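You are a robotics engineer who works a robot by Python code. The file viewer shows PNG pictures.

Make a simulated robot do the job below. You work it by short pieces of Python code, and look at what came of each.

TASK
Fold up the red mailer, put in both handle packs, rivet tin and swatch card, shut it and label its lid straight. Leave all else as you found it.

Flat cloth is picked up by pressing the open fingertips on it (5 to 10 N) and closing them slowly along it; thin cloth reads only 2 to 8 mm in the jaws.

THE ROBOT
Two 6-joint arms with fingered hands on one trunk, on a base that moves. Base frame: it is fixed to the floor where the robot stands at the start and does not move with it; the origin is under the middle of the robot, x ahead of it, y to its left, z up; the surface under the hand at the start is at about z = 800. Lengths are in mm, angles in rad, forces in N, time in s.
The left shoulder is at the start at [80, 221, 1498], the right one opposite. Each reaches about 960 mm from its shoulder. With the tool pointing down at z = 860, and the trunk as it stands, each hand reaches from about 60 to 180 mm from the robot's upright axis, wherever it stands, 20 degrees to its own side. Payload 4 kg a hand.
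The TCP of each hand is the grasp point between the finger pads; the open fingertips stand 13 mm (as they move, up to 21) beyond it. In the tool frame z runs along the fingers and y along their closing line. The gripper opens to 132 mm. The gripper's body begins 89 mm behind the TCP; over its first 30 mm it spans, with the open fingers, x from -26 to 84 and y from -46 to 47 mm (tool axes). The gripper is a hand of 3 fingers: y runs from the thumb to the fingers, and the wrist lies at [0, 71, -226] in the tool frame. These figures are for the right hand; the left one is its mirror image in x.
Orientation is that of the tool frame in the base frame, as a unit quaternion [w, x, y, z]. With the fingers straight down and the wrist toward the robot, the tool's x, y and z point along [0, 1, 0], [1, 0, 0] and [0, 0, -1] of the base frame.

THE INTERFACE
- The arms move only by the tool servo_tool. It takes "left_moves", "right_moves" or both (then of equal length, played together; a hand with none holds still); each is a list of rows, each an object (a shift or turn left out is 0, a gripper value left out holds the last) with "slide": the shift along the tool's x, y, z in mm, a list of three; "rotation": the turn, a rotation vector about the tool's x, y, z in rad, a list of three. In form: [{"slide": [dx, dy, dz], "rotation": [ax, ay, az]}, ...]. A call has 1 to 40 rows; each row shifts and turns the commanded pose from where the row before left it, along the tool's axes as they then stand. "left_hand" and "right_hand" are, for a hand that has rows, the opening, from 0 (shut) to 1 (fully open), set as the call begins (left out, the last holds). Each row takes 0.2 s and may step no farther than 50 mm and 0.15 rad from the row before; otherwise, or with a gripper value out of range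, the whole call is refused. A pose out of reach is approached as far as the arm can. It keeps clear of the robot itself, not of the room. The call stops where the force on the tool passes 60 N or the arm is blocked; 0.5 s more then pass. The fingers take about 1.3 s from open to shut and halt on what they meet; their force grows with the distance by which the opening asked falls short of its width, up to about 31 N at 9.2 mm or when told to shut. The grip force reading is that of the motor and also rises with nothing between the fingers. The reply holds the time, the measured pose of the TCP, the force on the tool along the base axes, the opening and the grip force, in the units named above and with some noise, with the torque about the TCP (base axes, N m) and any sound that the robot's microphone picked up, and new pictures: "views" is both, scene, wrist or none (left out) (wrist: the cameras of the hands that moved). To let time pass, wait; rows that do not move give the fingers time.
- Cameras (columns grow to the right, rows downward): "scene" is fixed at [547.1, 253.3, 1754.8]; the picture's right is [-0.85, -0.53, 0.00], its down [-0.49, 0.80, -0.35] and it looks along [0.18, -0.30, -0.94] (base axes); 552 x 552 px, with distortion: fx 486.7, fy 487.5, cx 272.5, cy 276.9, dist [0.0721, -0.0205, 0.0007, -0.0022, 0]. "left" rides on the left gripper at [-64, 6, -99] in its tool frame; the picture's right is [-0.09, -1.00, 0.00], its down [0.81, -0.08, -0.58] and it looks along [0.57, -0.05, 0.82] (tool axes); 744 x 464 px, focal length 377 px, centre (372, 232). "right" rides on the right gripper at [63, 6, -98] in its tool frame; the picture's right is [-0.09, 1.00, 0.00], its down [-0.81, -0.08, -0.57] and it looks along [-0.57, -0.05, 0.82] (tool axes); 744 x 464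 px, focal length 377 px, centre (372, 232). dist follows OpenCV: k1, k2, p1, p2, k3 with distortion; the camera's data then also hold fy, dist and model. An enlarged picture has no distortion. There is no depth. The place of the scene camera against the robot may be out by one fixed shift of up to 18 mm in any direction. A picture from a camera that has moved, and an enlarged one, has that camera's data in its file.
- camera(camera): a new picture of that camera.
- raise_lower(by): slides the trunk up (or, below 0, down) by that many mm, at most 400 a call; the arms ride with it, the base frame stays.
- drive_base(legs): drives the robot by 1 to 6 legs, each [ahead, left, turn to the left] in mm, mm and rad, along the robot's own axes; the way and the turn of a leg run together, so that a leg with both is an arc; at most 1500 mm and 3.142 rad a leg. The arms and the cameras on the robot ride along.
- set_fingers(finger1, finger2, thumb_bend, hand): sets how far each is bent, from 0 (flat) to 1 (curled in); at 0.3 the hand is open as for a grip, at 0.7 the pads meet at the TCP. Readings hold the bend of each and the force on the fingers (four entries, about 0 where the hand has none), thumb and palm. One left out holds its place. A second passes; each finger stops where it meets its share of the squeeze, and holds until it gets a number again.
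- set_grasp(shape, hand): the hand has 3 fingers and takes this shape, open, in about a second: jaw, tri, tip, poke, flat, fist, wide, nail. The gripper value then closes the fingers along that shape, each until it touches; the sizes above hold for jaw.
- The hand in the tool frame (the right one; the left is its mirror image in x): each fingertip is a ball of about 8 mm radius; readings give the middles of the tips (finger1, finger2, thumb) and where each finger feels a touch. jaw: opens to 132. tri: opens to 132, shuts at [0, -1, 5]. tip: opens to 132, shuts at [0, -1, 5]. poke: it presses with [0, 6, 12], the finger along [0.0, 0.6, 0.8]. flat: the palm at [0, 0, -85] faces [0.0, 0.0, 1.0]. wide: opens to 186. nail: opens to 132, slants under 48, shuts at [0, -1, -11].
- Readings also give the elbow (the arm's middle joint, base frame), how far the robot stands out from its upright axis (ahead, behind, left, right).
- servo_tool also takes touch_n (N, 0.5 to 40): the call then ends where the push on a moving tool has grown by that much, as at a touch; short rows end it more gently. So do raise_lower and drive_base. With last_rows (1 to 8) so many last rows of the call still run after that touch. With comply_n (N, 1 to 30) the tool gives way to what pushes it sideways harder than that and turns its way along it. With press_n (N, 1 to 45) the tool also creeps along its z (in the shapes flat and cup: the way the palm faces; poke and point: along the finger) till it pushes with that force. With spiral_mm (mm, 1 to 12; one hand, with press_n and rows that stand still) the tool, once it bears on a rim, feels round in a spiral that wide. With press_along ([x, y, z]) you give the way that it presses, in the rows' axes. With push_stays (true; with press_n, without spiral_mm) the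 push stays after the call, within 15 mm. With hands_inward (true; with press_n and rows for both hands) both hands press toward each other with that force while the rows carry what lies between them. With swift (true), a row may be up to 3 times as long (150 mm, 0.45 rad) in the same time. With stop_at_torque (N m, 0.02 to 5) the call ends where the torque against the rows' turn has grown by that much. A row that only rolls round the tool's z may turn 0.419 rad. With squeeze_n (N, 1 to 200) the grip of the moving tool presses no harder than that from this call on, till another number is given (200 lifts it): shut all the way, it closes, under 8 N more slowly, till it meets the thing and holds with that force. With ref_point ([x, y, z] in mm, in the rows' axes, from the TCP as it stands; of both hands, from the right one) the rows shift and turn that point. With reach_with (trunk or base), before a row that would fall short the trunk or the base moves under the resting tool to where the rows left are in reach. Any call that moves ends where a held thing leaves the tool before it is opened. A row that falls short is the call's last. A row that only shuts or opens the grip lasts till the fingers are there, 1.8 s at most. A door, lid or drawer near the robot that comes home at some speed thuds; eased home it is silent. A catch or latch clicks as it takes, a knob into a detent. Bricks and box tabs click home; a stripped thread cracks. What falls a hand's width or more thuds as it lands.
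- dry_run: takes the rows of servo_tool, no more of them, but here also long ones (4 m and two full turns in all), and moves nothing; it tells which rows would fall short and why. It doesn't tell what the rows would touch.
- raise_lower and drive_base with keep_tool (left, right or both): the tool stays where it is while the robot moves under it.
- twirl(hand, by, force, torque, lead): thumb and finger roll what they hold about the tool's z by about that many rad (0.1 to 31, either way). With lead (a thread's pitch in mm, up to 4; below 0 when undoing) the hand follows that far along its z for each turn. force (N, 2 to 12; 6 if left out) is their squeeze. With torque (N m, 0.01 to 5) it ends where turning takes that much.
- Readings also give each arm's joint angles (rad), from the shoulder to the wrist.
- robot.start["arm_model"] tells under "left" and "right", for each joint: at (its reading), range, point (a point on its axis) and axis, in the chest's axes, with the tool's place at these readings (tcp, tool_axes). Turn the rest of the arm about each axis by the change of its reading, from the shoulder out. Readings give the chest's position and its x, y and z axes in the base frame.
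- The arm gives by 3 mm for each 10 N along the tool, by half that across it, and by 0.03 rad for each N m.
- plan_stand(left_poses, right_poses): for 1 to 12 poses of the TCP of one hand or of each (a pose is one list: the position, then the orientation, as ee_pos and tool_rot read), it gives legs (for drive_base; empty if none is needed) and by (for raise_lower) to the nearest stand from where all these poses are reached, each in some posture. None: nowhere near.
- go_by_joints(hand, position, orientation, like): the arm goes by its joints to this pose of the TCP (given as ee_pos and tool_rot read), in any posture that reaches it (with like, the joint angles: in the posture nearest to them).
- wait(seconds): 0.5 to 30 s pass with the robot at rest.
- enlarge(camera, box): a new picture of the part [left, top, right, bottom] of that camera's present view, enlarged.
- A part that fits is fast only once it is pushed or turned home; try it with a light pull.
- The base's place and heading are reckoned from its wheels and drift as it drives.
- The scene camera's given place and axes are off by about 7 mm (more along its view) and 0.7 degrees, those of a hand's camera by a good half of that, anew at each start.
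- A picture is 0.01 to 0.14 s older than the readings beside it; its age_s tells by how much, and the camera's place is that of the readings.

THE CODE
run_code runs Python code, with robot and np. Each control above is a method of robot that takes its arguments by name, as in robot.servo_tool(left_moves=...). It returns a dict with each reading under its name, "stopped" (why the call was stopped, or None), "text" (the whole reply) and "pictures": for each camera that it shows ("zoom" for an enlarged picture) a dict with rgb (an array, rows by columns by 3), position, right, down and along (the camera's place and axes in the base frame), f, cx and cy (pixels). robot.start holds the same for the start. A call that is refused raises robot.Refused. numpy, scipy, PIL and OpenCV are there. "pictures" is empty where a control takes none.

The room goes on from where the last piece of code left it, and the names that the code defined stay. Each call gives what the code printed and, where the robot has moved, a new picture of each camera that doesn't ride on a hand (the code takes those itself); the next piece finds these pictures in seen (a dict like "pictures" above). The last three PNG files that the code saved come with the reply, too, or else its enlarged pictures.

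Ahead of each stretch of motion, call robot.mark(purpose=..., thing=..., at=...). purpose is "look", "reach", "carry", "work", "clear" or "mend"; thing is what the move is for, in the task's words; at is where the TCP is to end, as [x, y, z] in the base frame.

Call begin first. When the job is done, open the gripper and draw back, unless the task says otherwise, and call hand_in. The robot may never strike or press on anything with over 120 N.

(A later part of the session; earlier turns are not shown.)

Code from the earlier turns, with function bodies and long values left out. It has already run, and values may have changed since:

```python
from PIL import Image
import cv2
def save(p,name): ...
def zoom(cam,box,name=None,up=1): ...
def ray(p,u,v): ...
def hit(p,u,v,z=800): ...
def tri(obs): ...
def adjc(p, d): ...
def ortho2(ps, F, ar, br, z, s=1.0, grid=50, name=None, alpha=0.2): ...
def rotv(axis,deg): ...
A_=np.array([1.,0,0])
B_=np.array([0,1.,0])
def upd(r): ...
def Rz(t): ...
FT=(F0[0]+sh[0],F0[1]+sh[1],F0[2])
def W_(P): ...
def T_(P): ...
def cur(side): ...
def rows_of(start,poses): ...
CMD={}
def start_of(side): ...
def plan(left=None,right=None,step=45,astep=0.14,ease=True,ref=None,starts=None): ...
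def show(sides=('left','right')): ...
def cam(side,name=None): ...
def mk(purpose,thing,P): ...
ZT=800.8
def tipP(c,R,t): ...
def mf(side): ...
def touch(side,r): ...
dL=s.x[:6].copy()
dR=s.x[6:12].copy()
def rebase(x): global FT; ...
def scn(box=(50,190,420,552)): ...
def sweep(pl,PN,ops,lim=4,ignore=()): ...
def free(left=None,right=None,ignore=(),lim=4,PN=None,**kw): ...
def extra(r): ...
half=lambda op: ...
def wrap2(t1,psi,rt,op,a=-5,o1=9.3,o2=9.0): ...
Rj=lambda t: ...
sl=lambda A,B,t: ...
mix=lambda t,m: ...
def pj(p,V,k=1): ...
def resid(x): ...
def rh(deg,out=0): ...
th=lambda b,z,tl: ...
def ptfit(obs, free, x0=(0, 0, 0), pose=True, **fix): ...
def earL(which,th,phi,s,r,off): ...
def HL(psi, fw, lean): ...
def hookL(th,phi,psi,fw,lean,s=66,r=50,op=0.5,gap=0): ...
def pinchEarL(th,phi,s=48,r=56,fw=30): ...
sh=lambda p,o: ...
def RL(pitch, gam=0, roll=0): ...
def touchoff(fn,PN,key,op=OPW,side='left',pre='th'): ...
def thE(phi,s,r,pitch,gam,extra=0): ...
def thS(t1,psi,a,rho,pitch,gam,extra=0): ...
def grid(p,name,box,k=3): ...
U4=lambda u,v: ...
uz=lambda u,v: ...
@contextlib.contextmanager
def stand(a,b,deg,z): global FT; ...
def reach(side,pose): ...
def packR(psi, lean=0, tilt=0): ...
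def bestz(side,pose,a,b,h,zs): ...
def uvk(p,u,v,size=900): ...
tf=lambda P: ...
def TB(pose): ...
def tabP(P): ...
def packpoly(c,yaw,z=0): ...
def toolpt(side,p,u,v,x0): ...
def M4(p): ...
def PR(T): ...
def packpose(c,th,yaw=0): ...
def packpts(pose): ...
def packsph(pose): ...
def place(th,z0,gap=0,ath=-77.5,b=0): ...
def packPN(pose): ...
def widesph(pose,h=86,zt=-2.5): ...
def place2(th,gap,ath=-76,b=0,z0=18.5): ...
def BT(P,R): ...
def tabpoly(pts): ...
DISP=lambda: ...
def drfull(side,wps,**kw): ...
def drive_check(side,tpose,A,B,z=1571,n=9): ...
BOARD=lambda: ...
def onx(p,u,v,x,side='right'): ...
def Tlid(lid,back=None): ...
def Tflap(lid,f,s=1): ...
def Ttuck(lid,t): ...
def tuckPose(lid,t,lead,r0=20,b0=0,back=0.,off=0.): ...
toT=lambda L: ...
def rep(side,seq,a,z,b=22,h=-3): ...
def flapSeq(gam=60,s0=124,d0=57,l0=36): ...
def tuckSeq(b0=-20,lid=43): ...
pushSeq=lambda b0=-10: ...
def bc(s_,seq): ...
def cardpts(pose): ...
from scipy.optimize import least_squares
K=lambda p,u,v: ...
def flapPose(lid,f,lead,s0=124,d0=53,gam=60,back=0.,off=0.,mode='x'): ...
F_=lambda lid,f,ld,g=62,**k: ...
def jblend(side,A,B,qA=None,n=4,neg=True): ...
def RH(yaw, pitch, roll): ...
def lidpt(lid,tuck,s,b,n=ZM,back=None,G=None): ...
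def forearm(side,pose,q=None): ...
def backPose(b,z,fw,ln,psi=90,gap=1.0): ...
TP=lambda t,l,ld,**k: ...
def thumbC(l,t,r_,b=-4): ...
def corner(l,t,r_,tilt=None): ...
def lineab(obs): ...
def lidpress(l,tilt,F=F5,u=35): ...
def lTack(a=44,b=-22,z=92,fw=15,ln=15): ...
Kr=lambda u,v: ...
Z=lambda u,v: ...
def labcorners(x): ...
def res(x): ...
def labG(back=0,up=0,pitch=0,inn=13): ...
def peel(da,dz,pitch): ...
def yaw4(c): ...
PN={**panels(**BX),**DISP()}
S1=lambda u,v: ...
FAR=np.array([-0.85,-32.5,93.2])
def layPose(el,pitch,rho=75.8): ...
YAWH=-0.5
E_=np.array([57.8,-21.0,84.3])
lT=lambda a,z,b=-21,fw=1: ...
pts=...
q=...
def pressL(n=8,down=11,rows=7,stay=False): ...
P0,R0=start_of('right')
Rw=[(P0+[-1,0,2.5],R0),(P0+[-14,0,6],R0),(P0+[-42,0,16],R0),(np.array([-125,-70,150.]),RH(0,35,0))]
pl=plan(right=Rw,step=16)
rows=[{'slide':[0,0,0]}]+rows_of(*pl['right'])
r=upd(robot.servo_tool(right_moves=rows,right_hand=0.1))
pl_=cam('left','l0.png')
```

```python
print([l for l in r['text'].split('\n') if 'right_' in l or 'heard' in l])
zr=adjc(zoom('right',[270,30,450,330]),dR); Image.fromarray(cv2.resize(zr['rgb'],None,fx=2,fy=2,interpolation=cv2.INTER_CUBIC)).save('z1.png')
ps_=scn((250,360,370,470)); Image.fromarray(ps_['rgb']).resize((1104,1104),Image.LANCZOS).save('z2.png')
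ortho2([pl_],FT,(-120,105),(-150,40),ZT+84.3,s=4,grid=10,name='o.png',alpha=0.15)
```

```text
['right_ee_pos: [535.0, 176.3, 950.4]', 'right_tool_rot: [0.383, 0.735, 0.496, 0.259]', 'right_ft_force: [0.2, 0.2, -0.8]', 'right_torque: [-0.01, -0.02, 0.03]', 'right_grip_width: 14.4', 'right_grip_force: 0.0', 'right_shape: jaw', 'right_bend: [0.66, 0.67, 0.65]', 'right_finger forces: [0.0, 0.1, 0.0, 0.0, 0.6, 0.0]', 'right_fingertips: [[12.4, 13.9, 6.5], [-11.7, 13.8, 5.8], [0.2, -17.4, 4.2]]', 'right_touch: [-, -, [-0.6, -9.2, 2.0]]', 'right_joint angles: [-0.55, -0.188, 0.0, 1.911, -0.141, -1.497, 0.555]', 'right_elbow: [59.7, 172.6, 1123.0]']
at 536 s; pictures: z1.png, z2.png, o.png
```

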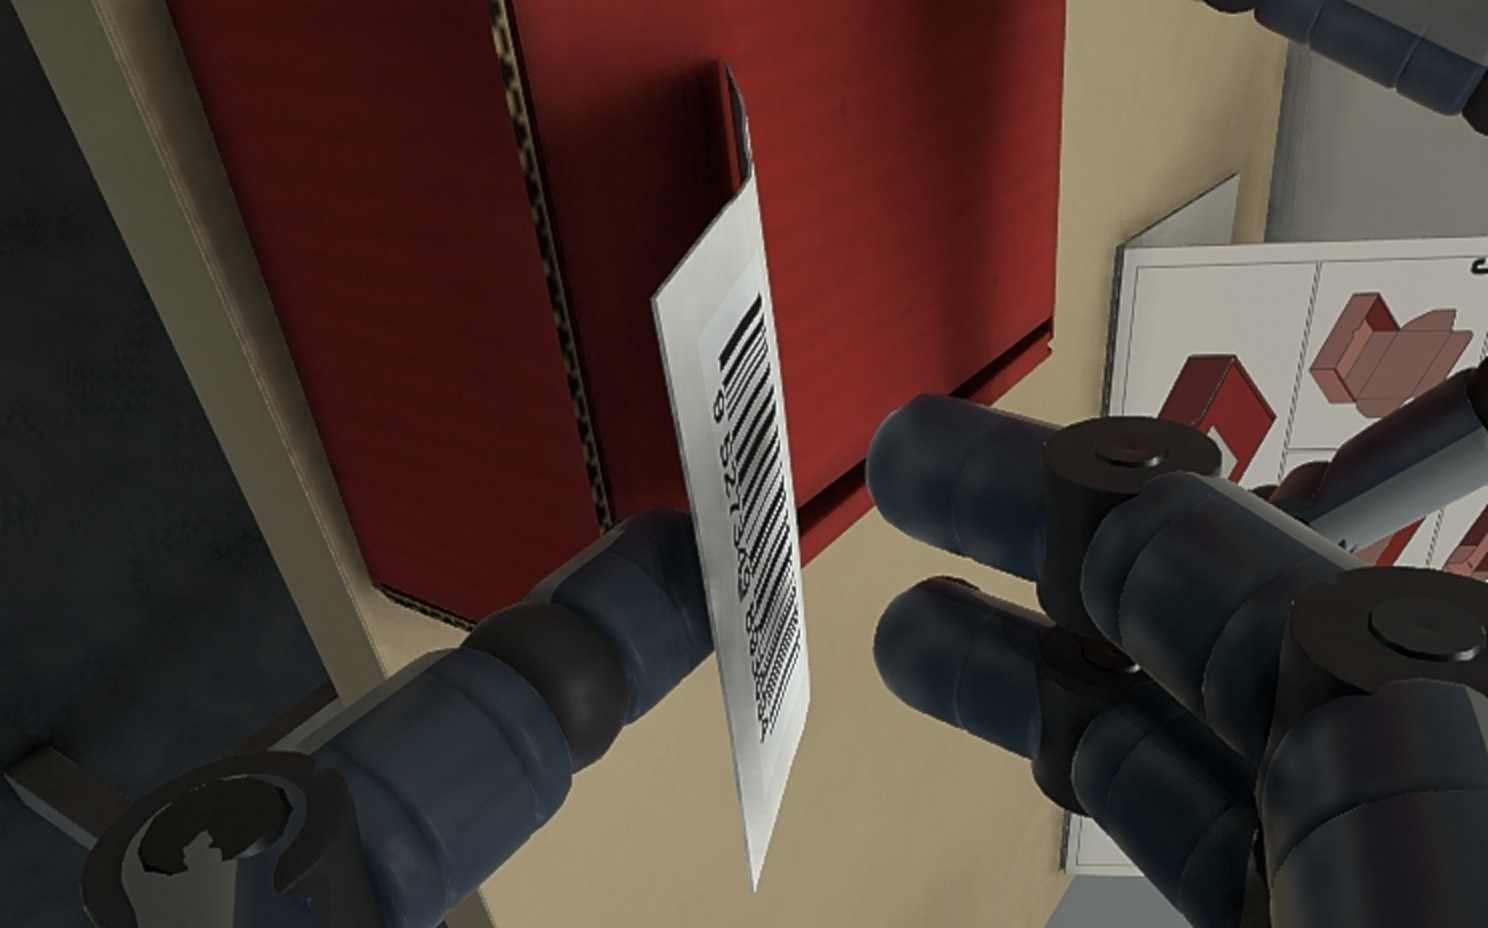

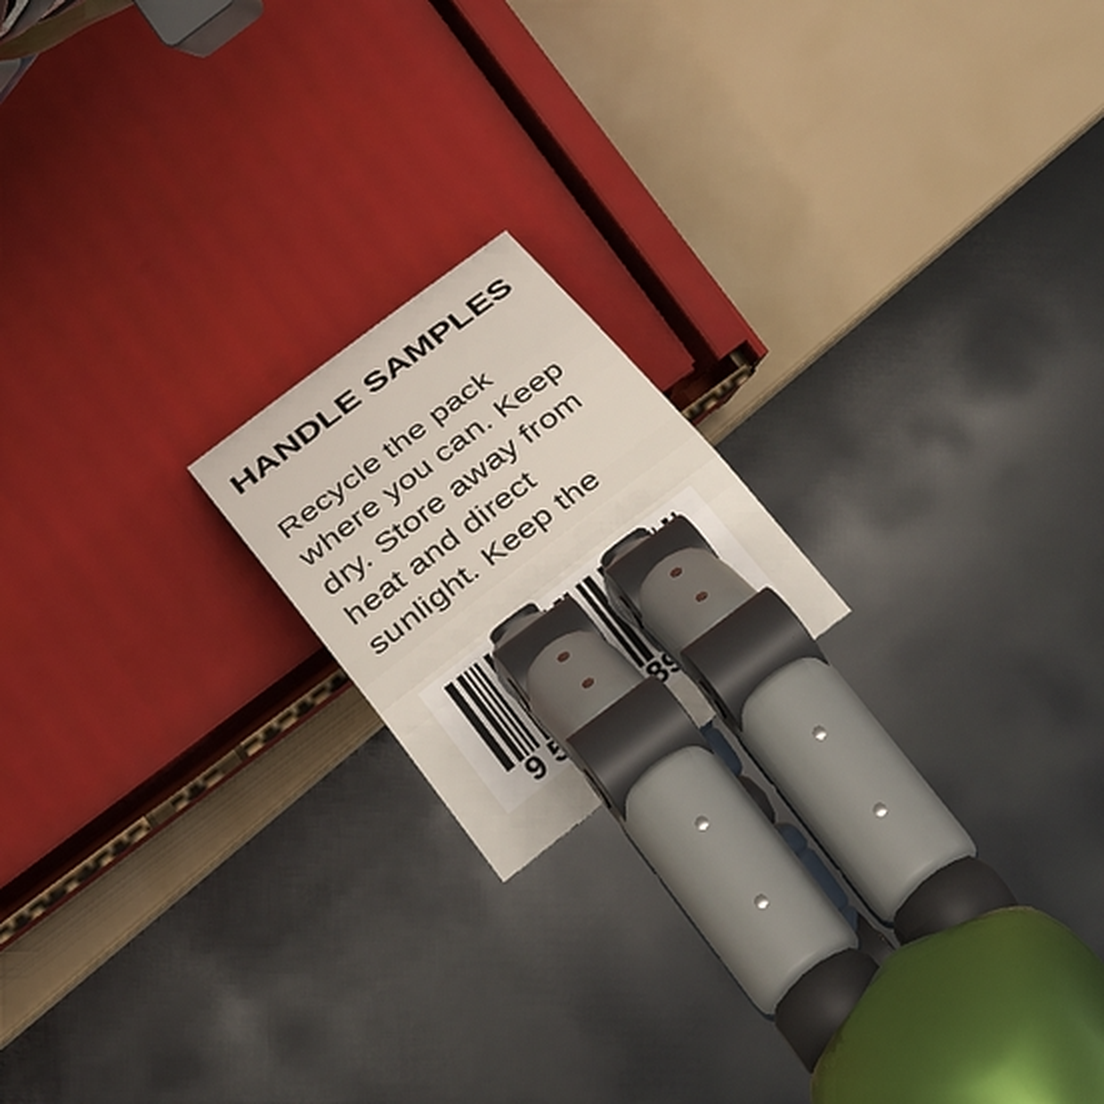

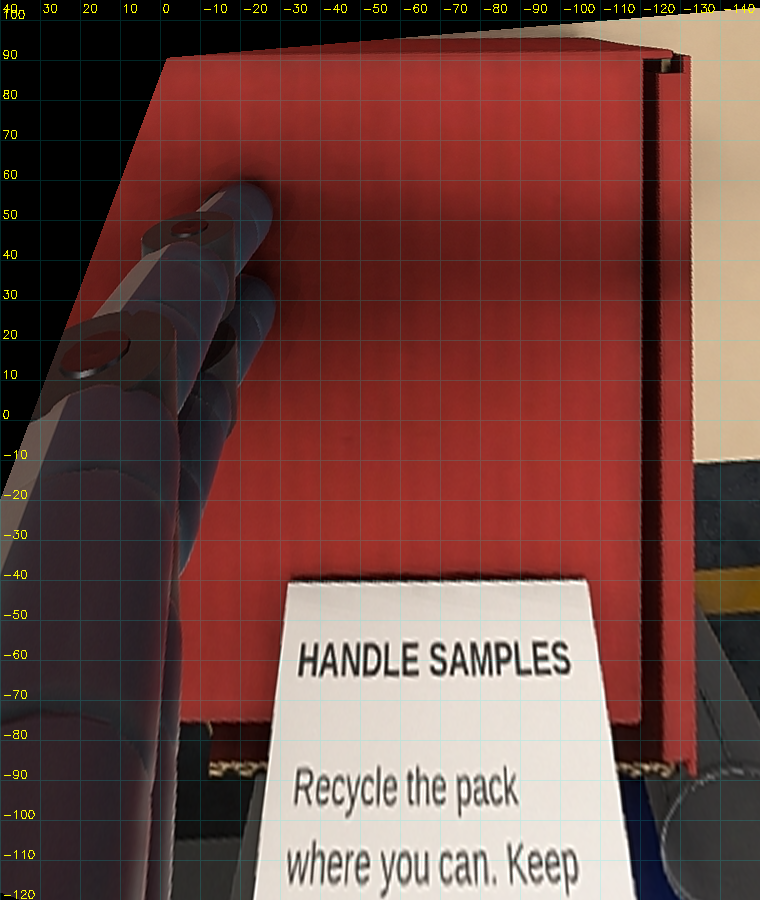

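```python
Kr=lambda u,v: uvk(zr,u,v,1488); S1=lambda u,v: uvk(ps_,u,v,1104); P,R=cur('right')
for k,r_,s_,l_ in (('nearL',(651,298),(504,882),None),('nearR',(754,891),(852,610),None),('h1L',(753,178),(387,728),None),('h1R',(810,697),(716,447),None),('farL',(726,62),(187,468),(214.5,349.5))):
    o=[Kr(*r_),S1(*s_)]+([(pl_,*l_)] if l_ else []); Pw,e=tri(o); print(k,T_(Pw).round(1),'tool',(R.T@(T_(Pw)-P)).round(1),np.round(e,1))
print('farR',T_(tri([S1(506,231),(pl_,377,333)])[0]).round(1))
ps2=scn((130,290,350,510)); Image.fromarray(ps2['rgb']).resize((1104,1104),Image.LANCZOS).save('z1.png')
```

```text
nearL [-140.7  -32.6  147. ] tool [ 40.1 -10.6 -10.7] [0.2 0.2]
nearR [-139.  -108.5  146.3] tool [-35.8 -10.5  -9.4] [1.4 1.4]
h1L [-108.4  -31.9  133.9] tool [40.6 -2.9 23.4] [0.3 0.3]
h1R [-103.1 -108.8  130.4] tool [-36.3  -3.   29.2] [0.9 0.9]
farL [-45.6 -32.   81. ] tool [ 40.  -10.4 105.1] [0.8 0.7 0.9]
farR [ -45.6 -108.8   80.4]
at 536 s; pictures: z1.png
```

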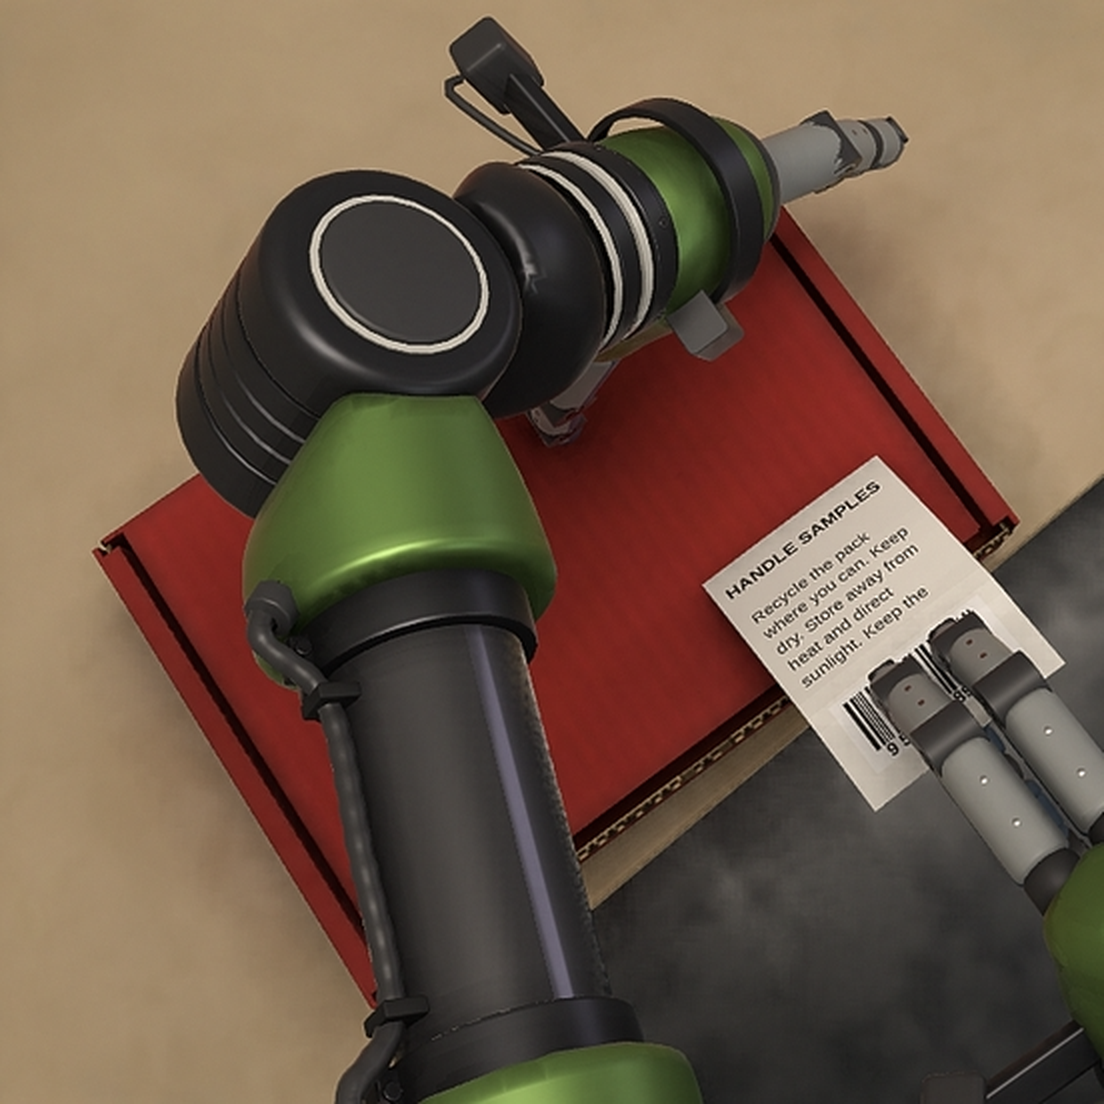

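```python
rebase((-3.2,0.3,0))
PL,RLc=cur('left'); P0,R0=cur('right'); CMD.clear()
pl=plan(left=[(PL+[3,0,55],RLc)],step=25); n=len(pl['left'][1])
mk('mend','label',P0)
r=upd(robot.servo_tool(left_moves=rows_of(*pl['left']),right_moves=[{'slide':[0,0,0]}]*n,right_hand=0,squeeze_n=8)); extra(r); show(); print(touch('right',r))
pr=cam('right','r0.png'); pl_=cam('left','l0.png')
```

```text
box in table frame [-126.2    0.5] -3.25
left: P[ 44.7 -92.8 161.1] z[ 0.02 -0.23 -0.97] y[-0.    0.97 -0.23] F[0.9 0.5 0.8] w132.0 gf0.0 ff[0.0, 0.0, 0.0, 0.1, 0.1, 0.1] tips[[57.1, -22.2, 138.1], [33.1, -22.0, 137.9], [45.1, -166.7, 174.0]]
right: P[-121.9  -73.   149.4] z[ 0.82  0.   -0.57] y[0.57 0.   0.82] F[ 0.3 -0.6  0.6] w5.0 gf7.8 ff[2.1, 1.7, 0.1, 0.0, 2.9, 0.1] tips[[-116.8, -60.8, 149.4], [-117.3, -84.6, 150.7], [-126.8, -73.6, 139.9]]
[([-121.0, -61.4, 144.1], [-4.2, -0.6, -5.3]), ([-121.2, -84.4, 146.2], [-3.9, 0.2, -4.6]), ([-121.7, -73.1, 144.6], [5.1, 0.4, 4.7])]
at 537 s; pictures: scene, r0.png, l0.png
```

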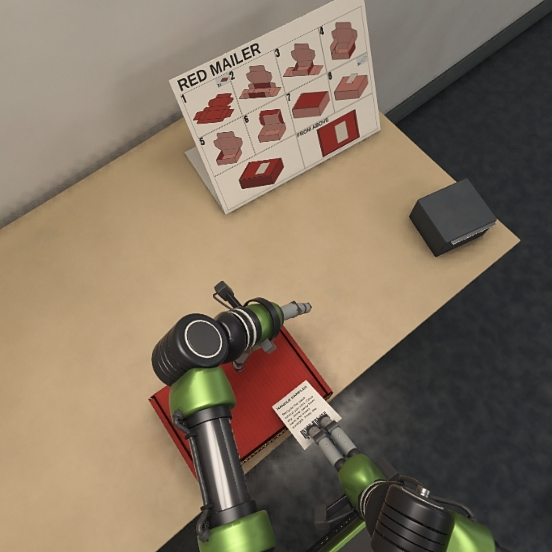

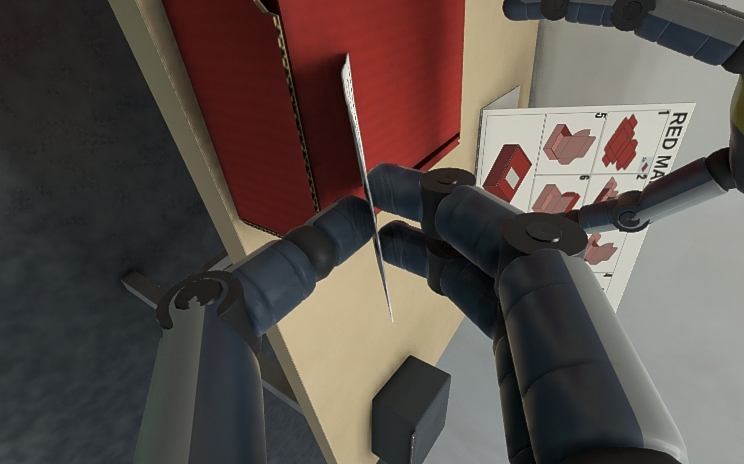

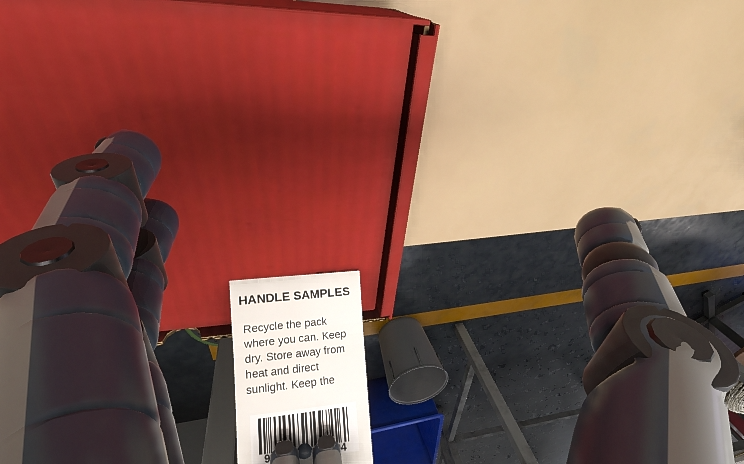

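```python
P0,R0=cur('right')
hov=tipP(E_+[-3,0,12],RH(YAWH,10,0),FAR)
Rw=[(P0+[-2,0,5],RH(YAWH,22,0)),(P0+[4,3,6],RH(YAWH,12,0)),(hov[0]+[-30,-12,6],hov[1]),hov]
print(drfull('right',Rw,step=20,astep=0.08))
r=free(right=Rw,PN=PN,step=20,astep=0.08,touch_n=6,mark=('mend','label')); print(touch('right',r))
pr=cam('right','r0.png'); pl_=cam('left','l0.png')
zl=adjc(zoom('left',[60,0,500,400]),dL)
ortho2([pl_],FT,(-100,105),(-150,40),ZT+95,s=5,grid=10,name='o.png',alpha=0.15)
```

```text
('OK', 0.1, 0.56, 'elb', 226, 'q2min', np.float64(-0.29))
  right err [-0.8  0.7  1.2] [-0.1 -0.1 -0.2]
right: P[-32.1 -18.7 145.7] z[ 0.98 -0.01 -0.17] y[0.17 0.   0.99] F[ 0.4 -1.  -0.2] w3.2 gf8.3 ff[2.4, 2.2, 0.1, 0.0, 4.0, 0.0] tips[[-27.6, -6.5, 147.6], [-28.0, -31.1, 148.1], [-32.6, -19.2, 135.0]]
[([-28.6, -6.1, 142.0], [-1.1, 0.4, -5.6]), ([-29.7, -30.7, 142.6], [-1.7, 0.4, -5.5]), ([-29.1, -19.1, 141.4], [3.5, 0.1, 6.4])]
at 543 s; pictures: scene, r0.png, l0.png, o.png
```

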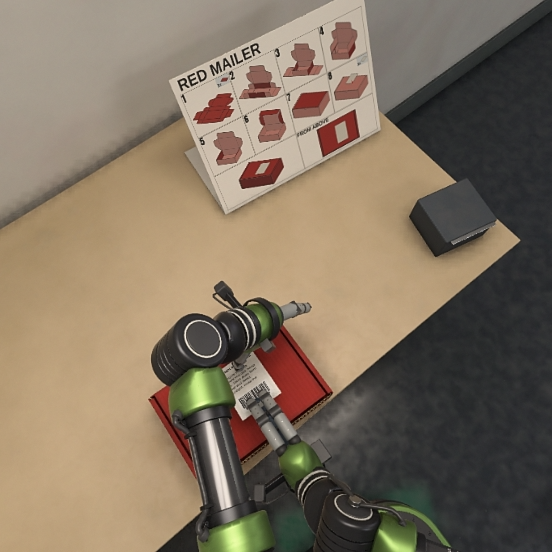

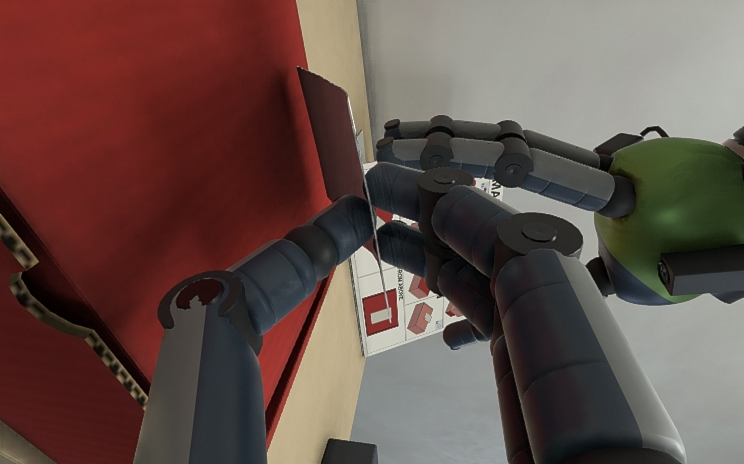

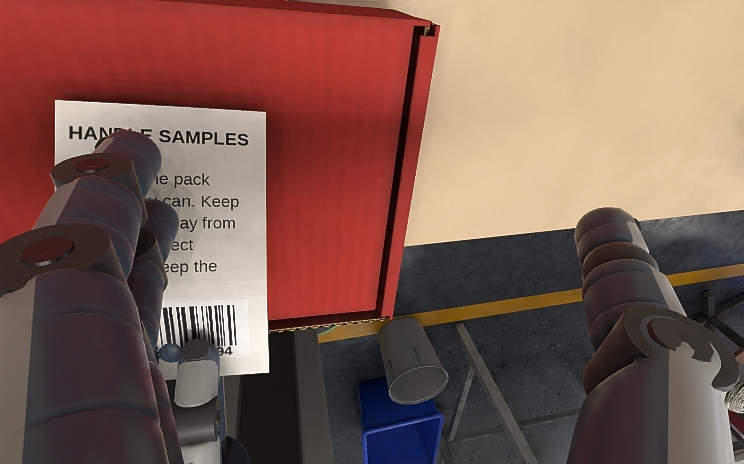

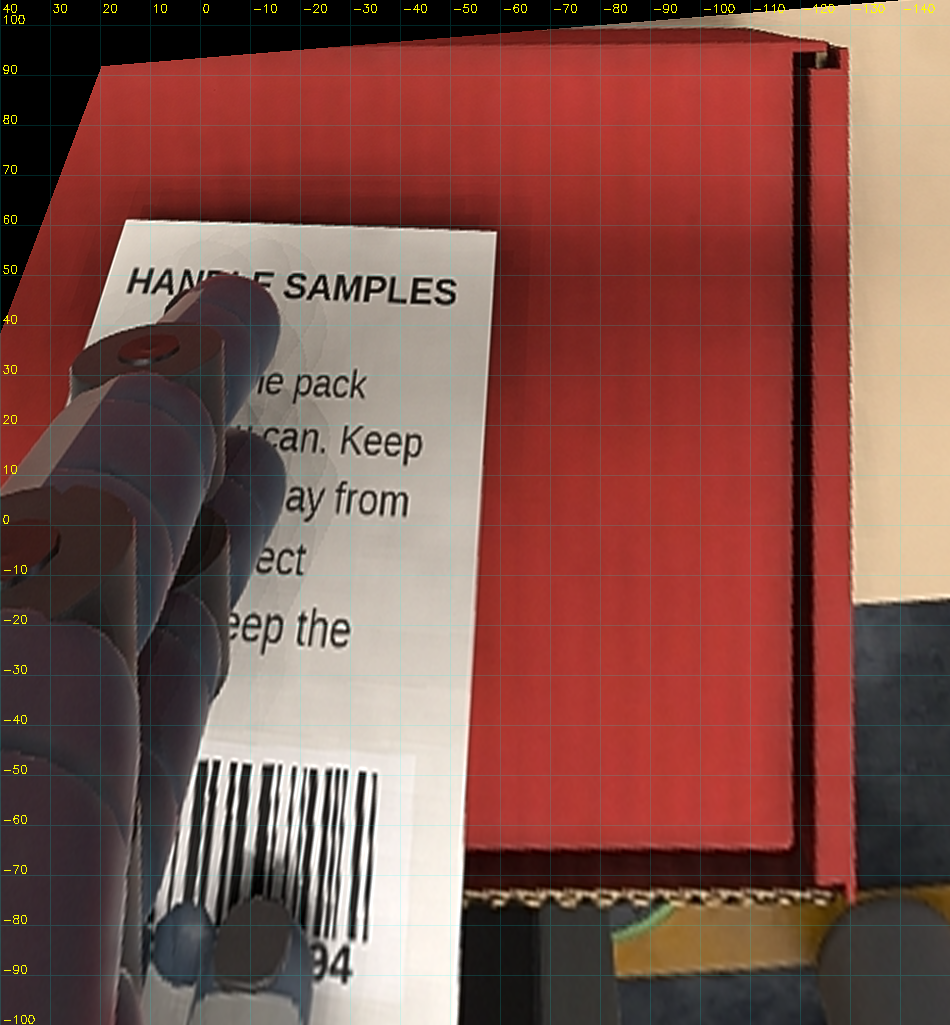

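```python
zr=adjc(zoom('right',[270,50,450,340]),dR); Image.fromarray(cv2.resize(zr['rgb'],None,fx=2,fy=2,interpolation=cv2.INTER_CUBIC)).save('z1.png')
ps_=scn((200,335,310,445)); Image.fromarray(ps_['rgb']).resize((1104,1104),Image.LANCZOS).save('z2.png')
Image.fromarray(cv2.resize(zl['rgb'],None,fx=2,fy=2,interpolation=cv2.INTER_CUBIC)).save('z3.png')
```

```text
at 543 s; pictures: z1.png, z2.png, z3.png
```

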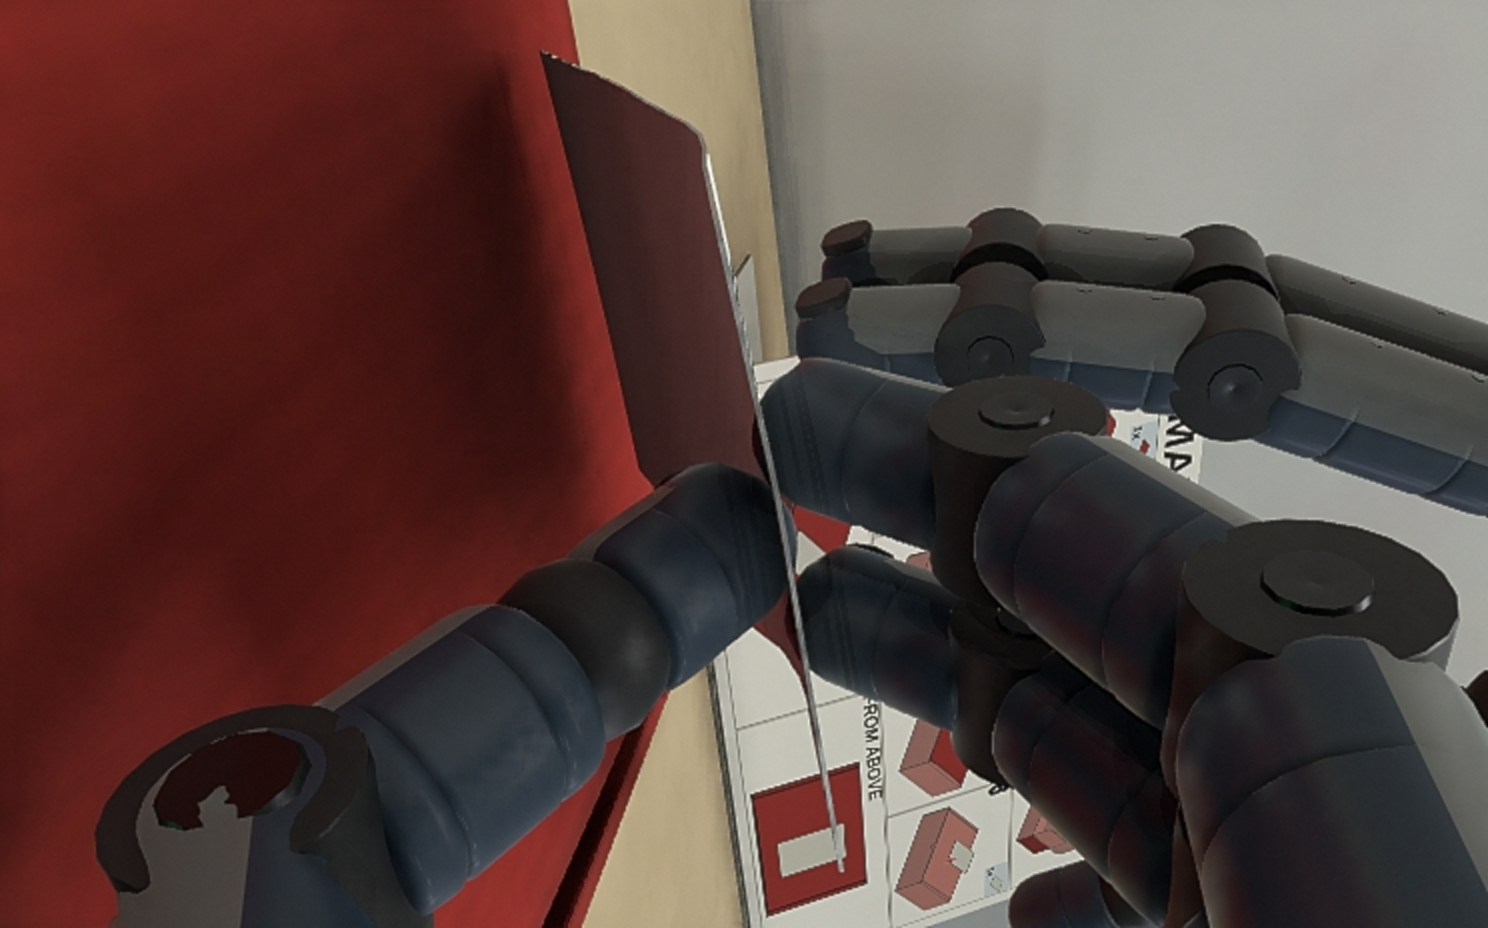

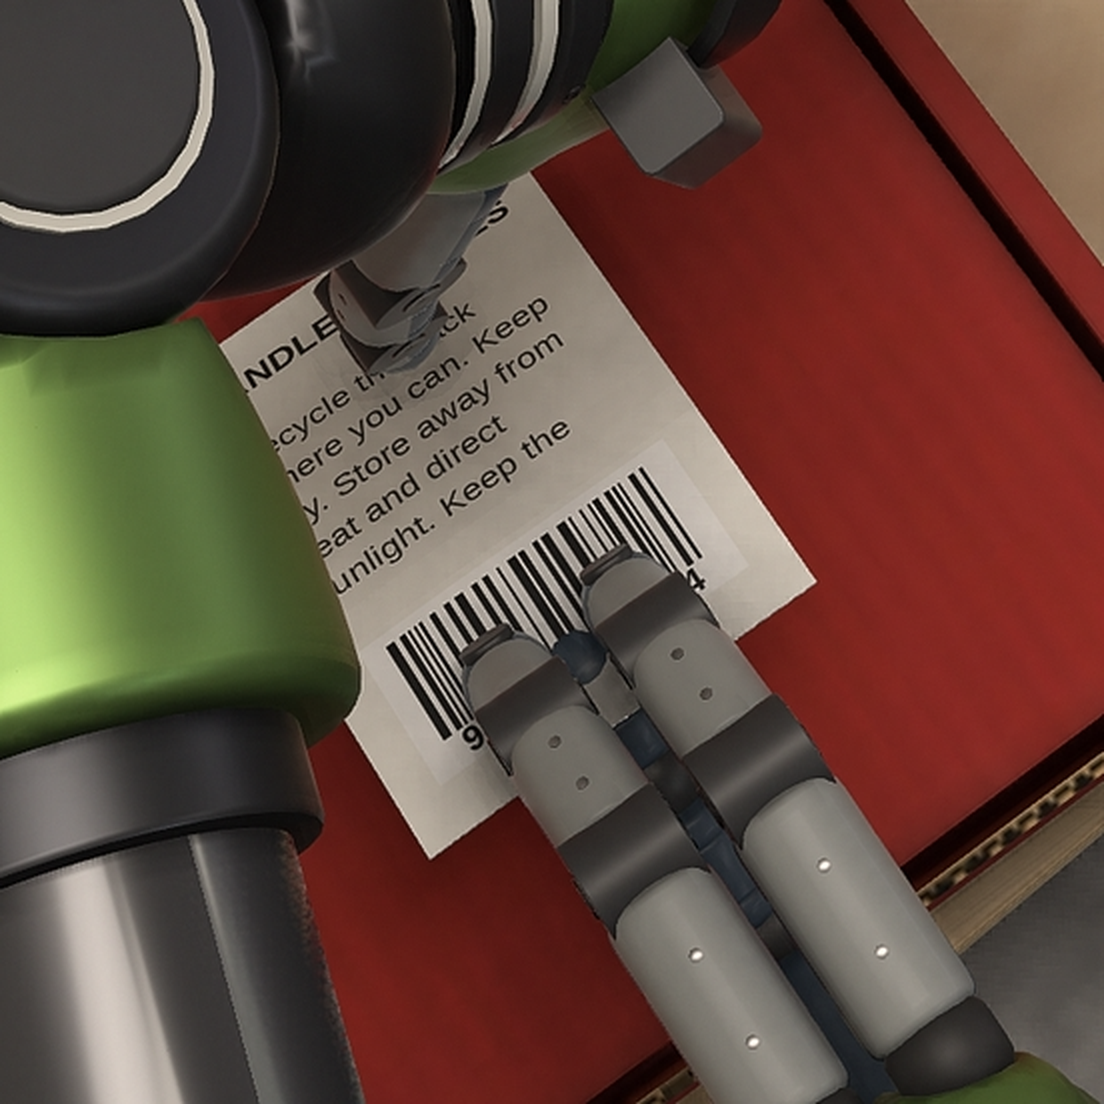

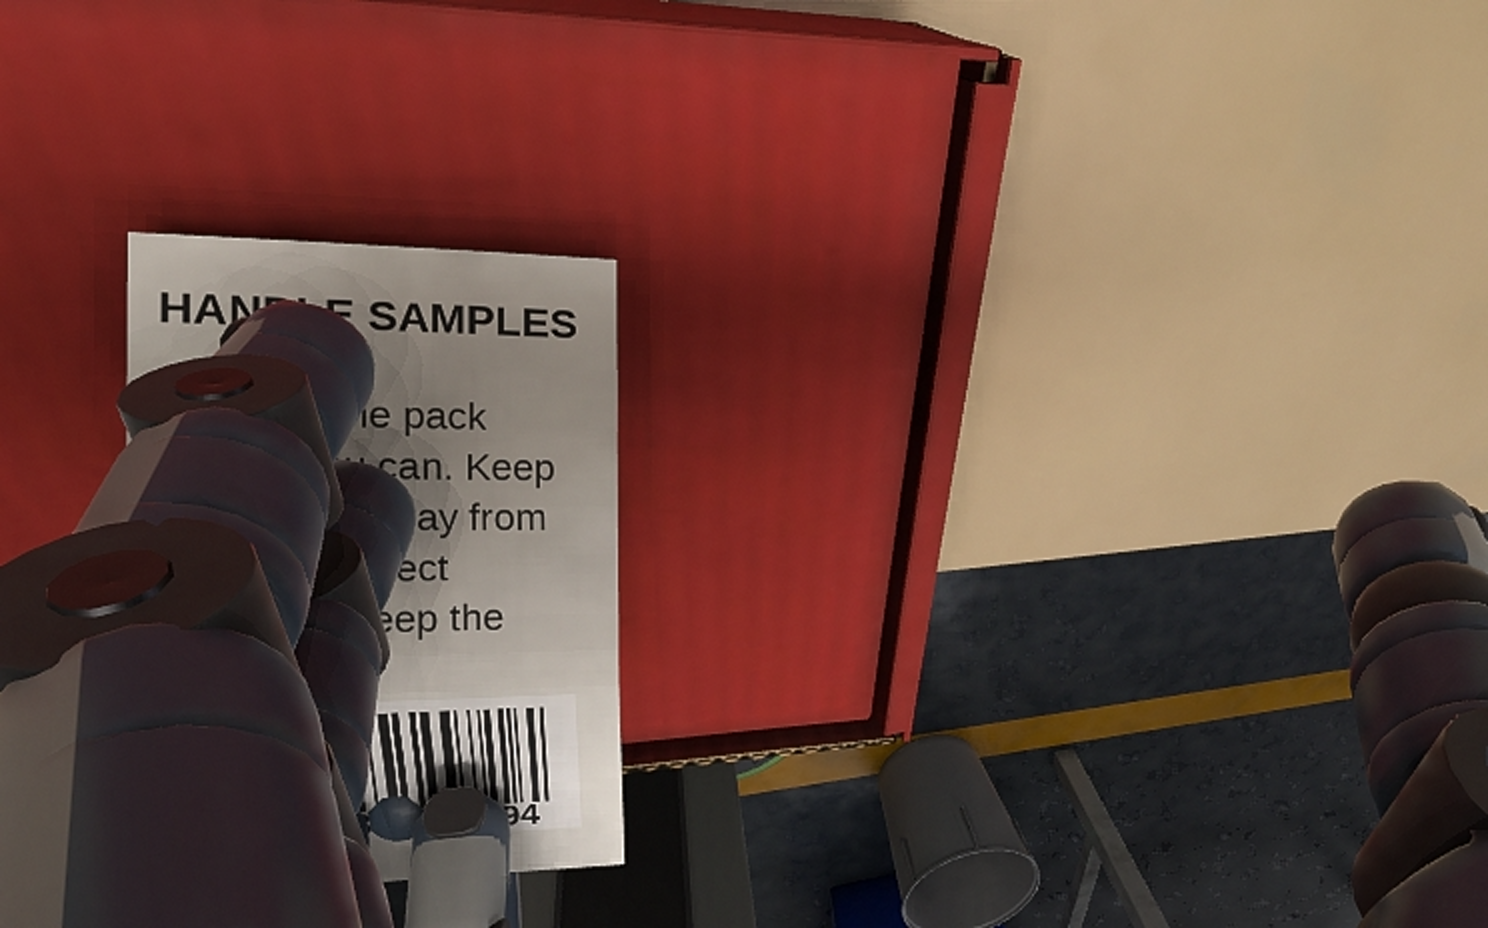

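```python
LW,LSg=38.2,38.4
def labmodel(x):
    R=Rz(np.radians(x[3]))@rotv(A_,x[4]); p=np.array(x[:3]); out={}
    for i,nm in enumerate(('near','h1','h2','far')):
        out[nm+'L']=p+R@[0,LW,0]; out[nm+'R']=p-R@[0,LW,0]
        if i<3: p=p+R@rotv(B_,x[5+i])@[LSg,0,0]
    return out,R
def labfit(obs,x0):
    def res(x):
        m,_=labmodel(x); o=[]
        for k,(p,u,v),w in obs:
            oo,d=ray(p,u,v); o+=list(w*np.cross(W_(m[k])-oo,d))
        return o+[(x[6]-x[7])*0.1]
    s=least_squares(res,x0); return s
Kr=lambda u,v: uvk(zr,u,v,1488); Kl=lambda u,v: uvk(zl,u,v,1488); S1=lambda u,v: uvk(ps_,u,v,1104)
obs=[('farL',Kr(541,51),1),('farR',Kr(639,467),1),('nearR',Kr(842,870),1),('h1L',Kr(702,138),0.3),('farL',Kl(128,232),1),('farR',Kl(617,260),1),('nearR',Kl(625,862),1),('nearL',S1(430,859),1),('nearR',S1(818,581),1)]
s=labfit(obs,[-45,-19,148,0,0,15,35,35]); print(s.x.round(1),np.abs(s.fun).max().round(1)); m,Rl=labmodel(s.x)
for k,v in m.items(): print(k,v.round(1))
print('box by left cam',[T_(hit(*Kl(*uv),ZT+z_)).round(1) for uv,z_ in(((1021,60),86),((911,738),85.5),((998,48),84.3),((300,3),84.3),((869,718),81),((625,742),81))])
print('box by scene',[T_(hit(*S1(*uv),ZT+z_)).round(1) for uv,z_ in(((905,0),86),((1104,265),86),((1104,748),85),((930,885),85),((640,1100),85))])
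```

```text
[-42.3 -16.7 144.8  -0.4  -3.3  17.8  32.8  32.8] 2.2
nearL [-42.   21.4 142.6]
nearR [-42.6 -54.8 147. ]
h1L [ -5.5  20.5 130.9]
h1R [ -6.1 -55.8 135.3]
h2L [ 26.8  19.  110.1]
h2R [ 26.2 -57.2 114.5]
farL [59.1 17.6 89.4]
farR [ 58.5 -58.7  93.8]
box by left cam [array([  94.5, -133.4,   86. ]), array([ -85.1, -135.6,   85.5]), array([  96. , -129.2,   84.3]), array([ 93.7, -14.3,  84.3]), array([ -79.6, -123.1,   81. ]), array([-79.4, -53.1,  81. ])]
box by scene [array([  38.3, -135.3,   86. ]), array([ -22. , -135.5,   86. ]), array([-89.4, -84.8,  85. ]), array([-90.4, -46.6,  85. ]), array([-90.1,  14.3,  85. ])]
at 543 s; pictures: none, as the robot has not moved
```

```python
pl_=cam('left','l.png'); pr_=cam('right','r.png')
o=ortho2([pl_],FT,(-100,105),(-150,40),ZT+84.3,s=4,grid=25,name='o.png')
print(cur('left'),cur('right'))
```

```text
(array([ 45.144, -92.556, 161.2  ]), array([[-1.   , -0.001,  0.018],
       [-0.005,  0.974, -0.225],
       [-0.018, -0.225, -0.974]])) (array([-32.109, -18.658, 145.7  ]), array([[ 0.012,  0.172,  0.985],
       [ 1.   ,  0.   , -0.013],
       [-0.003,  0.985, -0.172]]))
at 543 s; pictures: l.png, r.png, o.png
```

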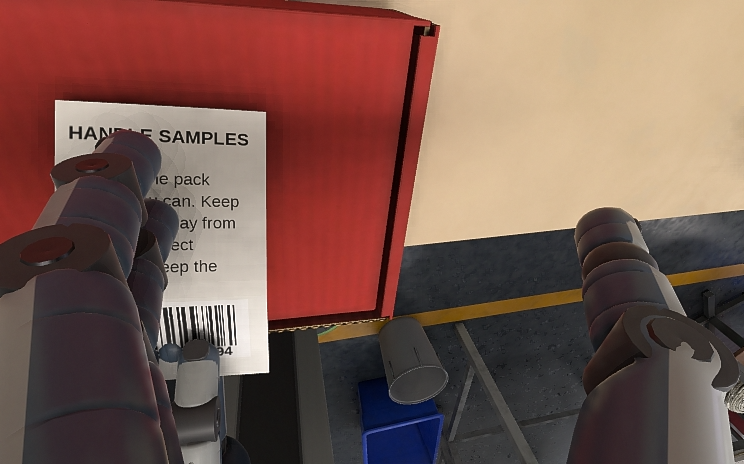

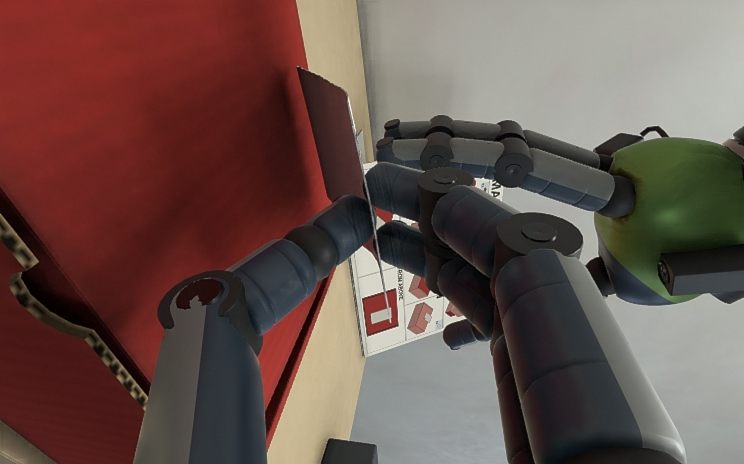

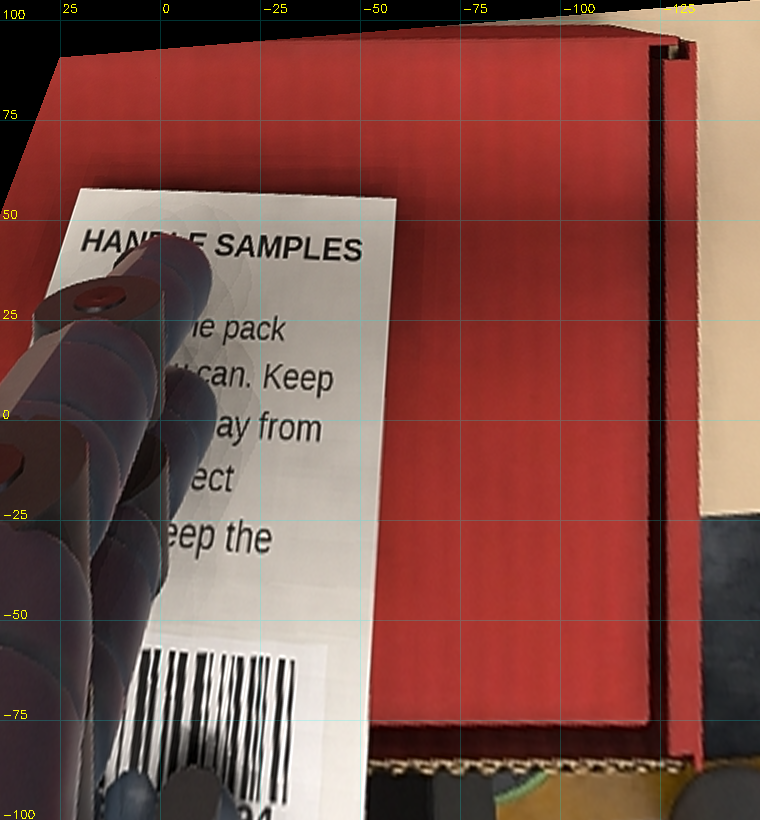

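```python
print({k:(np.round(v[0],1).tolist() if isinstance(v,(tuple,list)) else v) for k,v in PN.items()} if isinstance(PN,dict) else PN)
x=[-42.3,-16.7,144.8,-0.4,-3.3,17.8,32.8,32.8]
m,Rl=labmodel(x); P,R=cur('right')
for k in ('near','h1','h2','far'):
    c=(m[k+'L']+m[k+'R'])/2; print(k,c.round(1),(R.T@(c-P)).round(1))
print(R.T@Rl[:,1])
```

```text
{'base': array([[ -90. , -135. ,    0.5],
       [  90. , -135. ,    0.5],
       [  90. ,  135. ,    0.5],
       [ -90. ,  135. ,    0.5]]), 'front': array([[ -92.827, -131.5  ,   81.451],
       [ -90.   , -131.5  ,    0.5  ],
       [ -90.   ,  131.5  ,    0.5  ],
       [ -92.827,  131.5  ,   81.451]]), 'back': array([[  90.   , -131.5  ,    0.5  ],
       [  91.555, -131.5  ,   81.485],
       [  91.555,  131.5  ,   81.485],
       [  90.   ,  131.5  ,    0.5  ]]), 'lid': array([[  91.555, -123.   ,   81.485],
       [ -86.445, -123.   ,   81.796],
       [ -86.445,  123.   ,   81.796],
       [  91.555,  123.   ,   81.485]]), 'tuck': array([[ -86.445, -118.5  ,   81.796],
       [ -86.551, -118.5  ,   20.796],
       [ -86.576, -100.   ,    6.796],
       [ -86.576,  100.   ,    6.796],
       [ -86.551,  118.5  ,   20.796],
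       [ -86.445,  118.5  ,   81.796]]), 'earFL': array([[-90.105, 131.   ,   3.498],
       [ -9.154, 131.   ,   6.325],
       [ -5.296, 131.   ,  10.462],
       [ -7.25 , 131.   ,  66.428],
       [-32.654, 131.   ,  77.548],
       [-92.757, 131.   ,  79.452]]), 'earBL': array([[ 90.058, 131.   ,   3.499],
       [  9.073, 131.   ,   5.054],
       [  5.15 , 131.   ,   9.13 ],
       [  6.225, 131.   ,  65.12 ],
       [ 31.451, 131.   ,  76.638],
       [ 91.517, 131.   ,  79.485]]), 'flapL': array([[ 88.555, 123.   ,  81.49 ],
       [ 85.525, 123.593,  64.506],
       [ 75.497, 124.152,  48.533],
       [ 59.471, 124.675,  33.57 ],
       [ 37.447, 125.164,  19.617],
       [ 13.43 , 125.513,   9.665],
       [-53.57 , 125.513,   9.782],
       [-77.445, 123.   ,  81.78 ]]), 'outerL': array([[-91. , 135. ,   0.5],
       [ 91. , 135. ,   0.5],
       [ 91. , 135. ,  82.5],
       [-91. , 135. ,  82.5]]), 'spineL': array([[-87. , 135. ,  82.5],
       [ 87. , 135. ,  82.5],
       [ 87. , 128. ,  82.5],
       [-87. , 128. ,  82.5]]), 'innerL': array([[-87. , 128. ,  82.5],
       [ 87. , 128. ,  82.5],
       [ 84. , 128. ,   3.5],
       [-84. , 128. ,   3.5]]), 'earFR': array([[ -90.105, -131.   ,    3.498],
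       [  -9.154, -131.   ,    6.325],
       [  -5.296, -131.   ,   10.462],
       [  -7.25 , -131.   ,   66.428],
       [ -32.654, -131.   ,   77.548],
       [ -92.757, -131.   ,   79.452]]), 'earBR': array([[  90.058, -131.   ,    3.499],
       [   9.073, -131.   ,    5.054],
       [   5.15 , -131.   ,    9.13 ],
       [   6.225, -131.   ,   65.12 ],
       [  31.451, -131.   ,   76.638],
       [  91.517, -131.   ,   79.485]]), 'flapR': array([[  88.555, -123.   ,   81.49 ],
       [  85.525, -123.593,   64.506],
       [  75.497, -124.152,   48.533],
       [  59.471, -124.675,   33.57 ],
       [  37.447, -125.164,   19.617],
       [  13.43 , -125.513,    9.665],
       [ -53.57 , -125.513,    9.782],
       [ -77.445, -123.   ,   81.78 ]]), 'outerR': array([[ -91. , -135. ,    0.5],
       [  91. , -135. ,    0.5],
       [  91. , -135. ,   82.5],
       [ -91. , -135. ,   82.5]]), 'spineR': array([[ -87. , -135. ,   82.5],
       [  87. , -135. ,   82.5],
       [  87. , -128. ,   82.5],
       [ -87. , -128. ,   82.5]]), 'innerR': array([[ -87. , -128. ,   82.5],
       [  87. , -128. ,   82.5],
       [  84. , -128. ,    3.5],
       [ -84. , -128. ,    3.5]]), 'dispL': array([[   9.391, -500.307,    0.   ],
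       [ 124.682, -519.802,    0.   ],
       [ 124.682, -519.802,   76.   ],
       [   9.391, -500.307,   76.   ]]), 'dispT': array([[ -18.904, -495.904,   76.   ],
       [ 124.682, -519.802,   76.   ],
       [ 106.616, -624.996,   76.   ],
       [ -36.97 , -601.098,   76.   ]])}
near [-42.3 -16.7 144.8] [ 1.8 -2.6 -9.9]
h1 [ -5.7 -17.6 133.1] [ 1.4 -7.9 28.1]
h2 [ 26.5 -19.1 112.3] [  0.4 -22.8  63.5]
far [ 58.8 -20.5  91.5] [ -0.5 -37.7  98.9]
[ 0.998 -0.055  0.004]
at 543 s; pictures: none, as the robot has not moved
```

```python
ps=scn((130,290,350,510)); save(ps,'s.png')
pz=zoom('right',[330,140,450,370]); save(pz,'z.png')
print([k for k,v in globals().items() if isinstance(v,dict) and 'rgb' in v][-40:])
```

```text
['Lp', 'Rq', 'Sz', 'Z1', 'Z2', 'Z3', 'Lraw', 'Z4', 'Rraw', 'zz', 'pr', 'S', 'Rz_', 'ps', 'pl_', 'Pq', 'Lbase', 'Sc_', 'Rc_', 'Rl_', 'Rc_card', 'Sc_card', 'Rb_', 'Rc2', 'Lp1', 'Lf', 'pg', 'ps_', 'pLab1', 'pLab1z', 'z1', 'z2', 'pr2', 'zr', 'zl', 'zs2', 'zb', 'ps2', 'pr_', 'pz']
at 543 s; pictures: s.png, z.png
```

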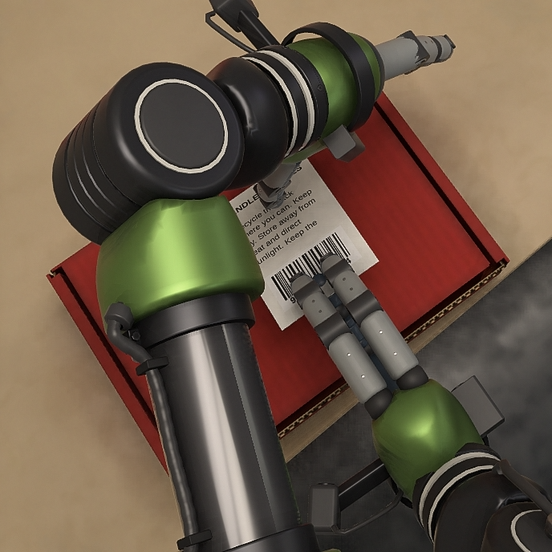

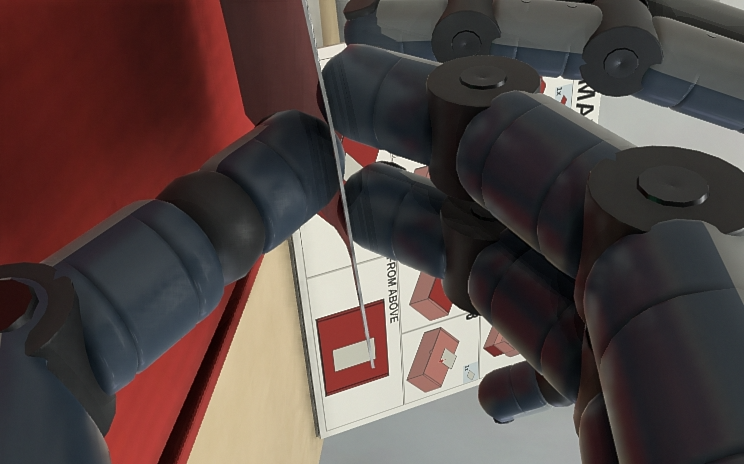

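```python
pz=zoom('right',[345,280,425,350]); 
im=Image.fromarray(pz['rgb']).rotate(90,expand=True); im.save('z.png')
```

```text
at 543 s; pictures: z.png
```

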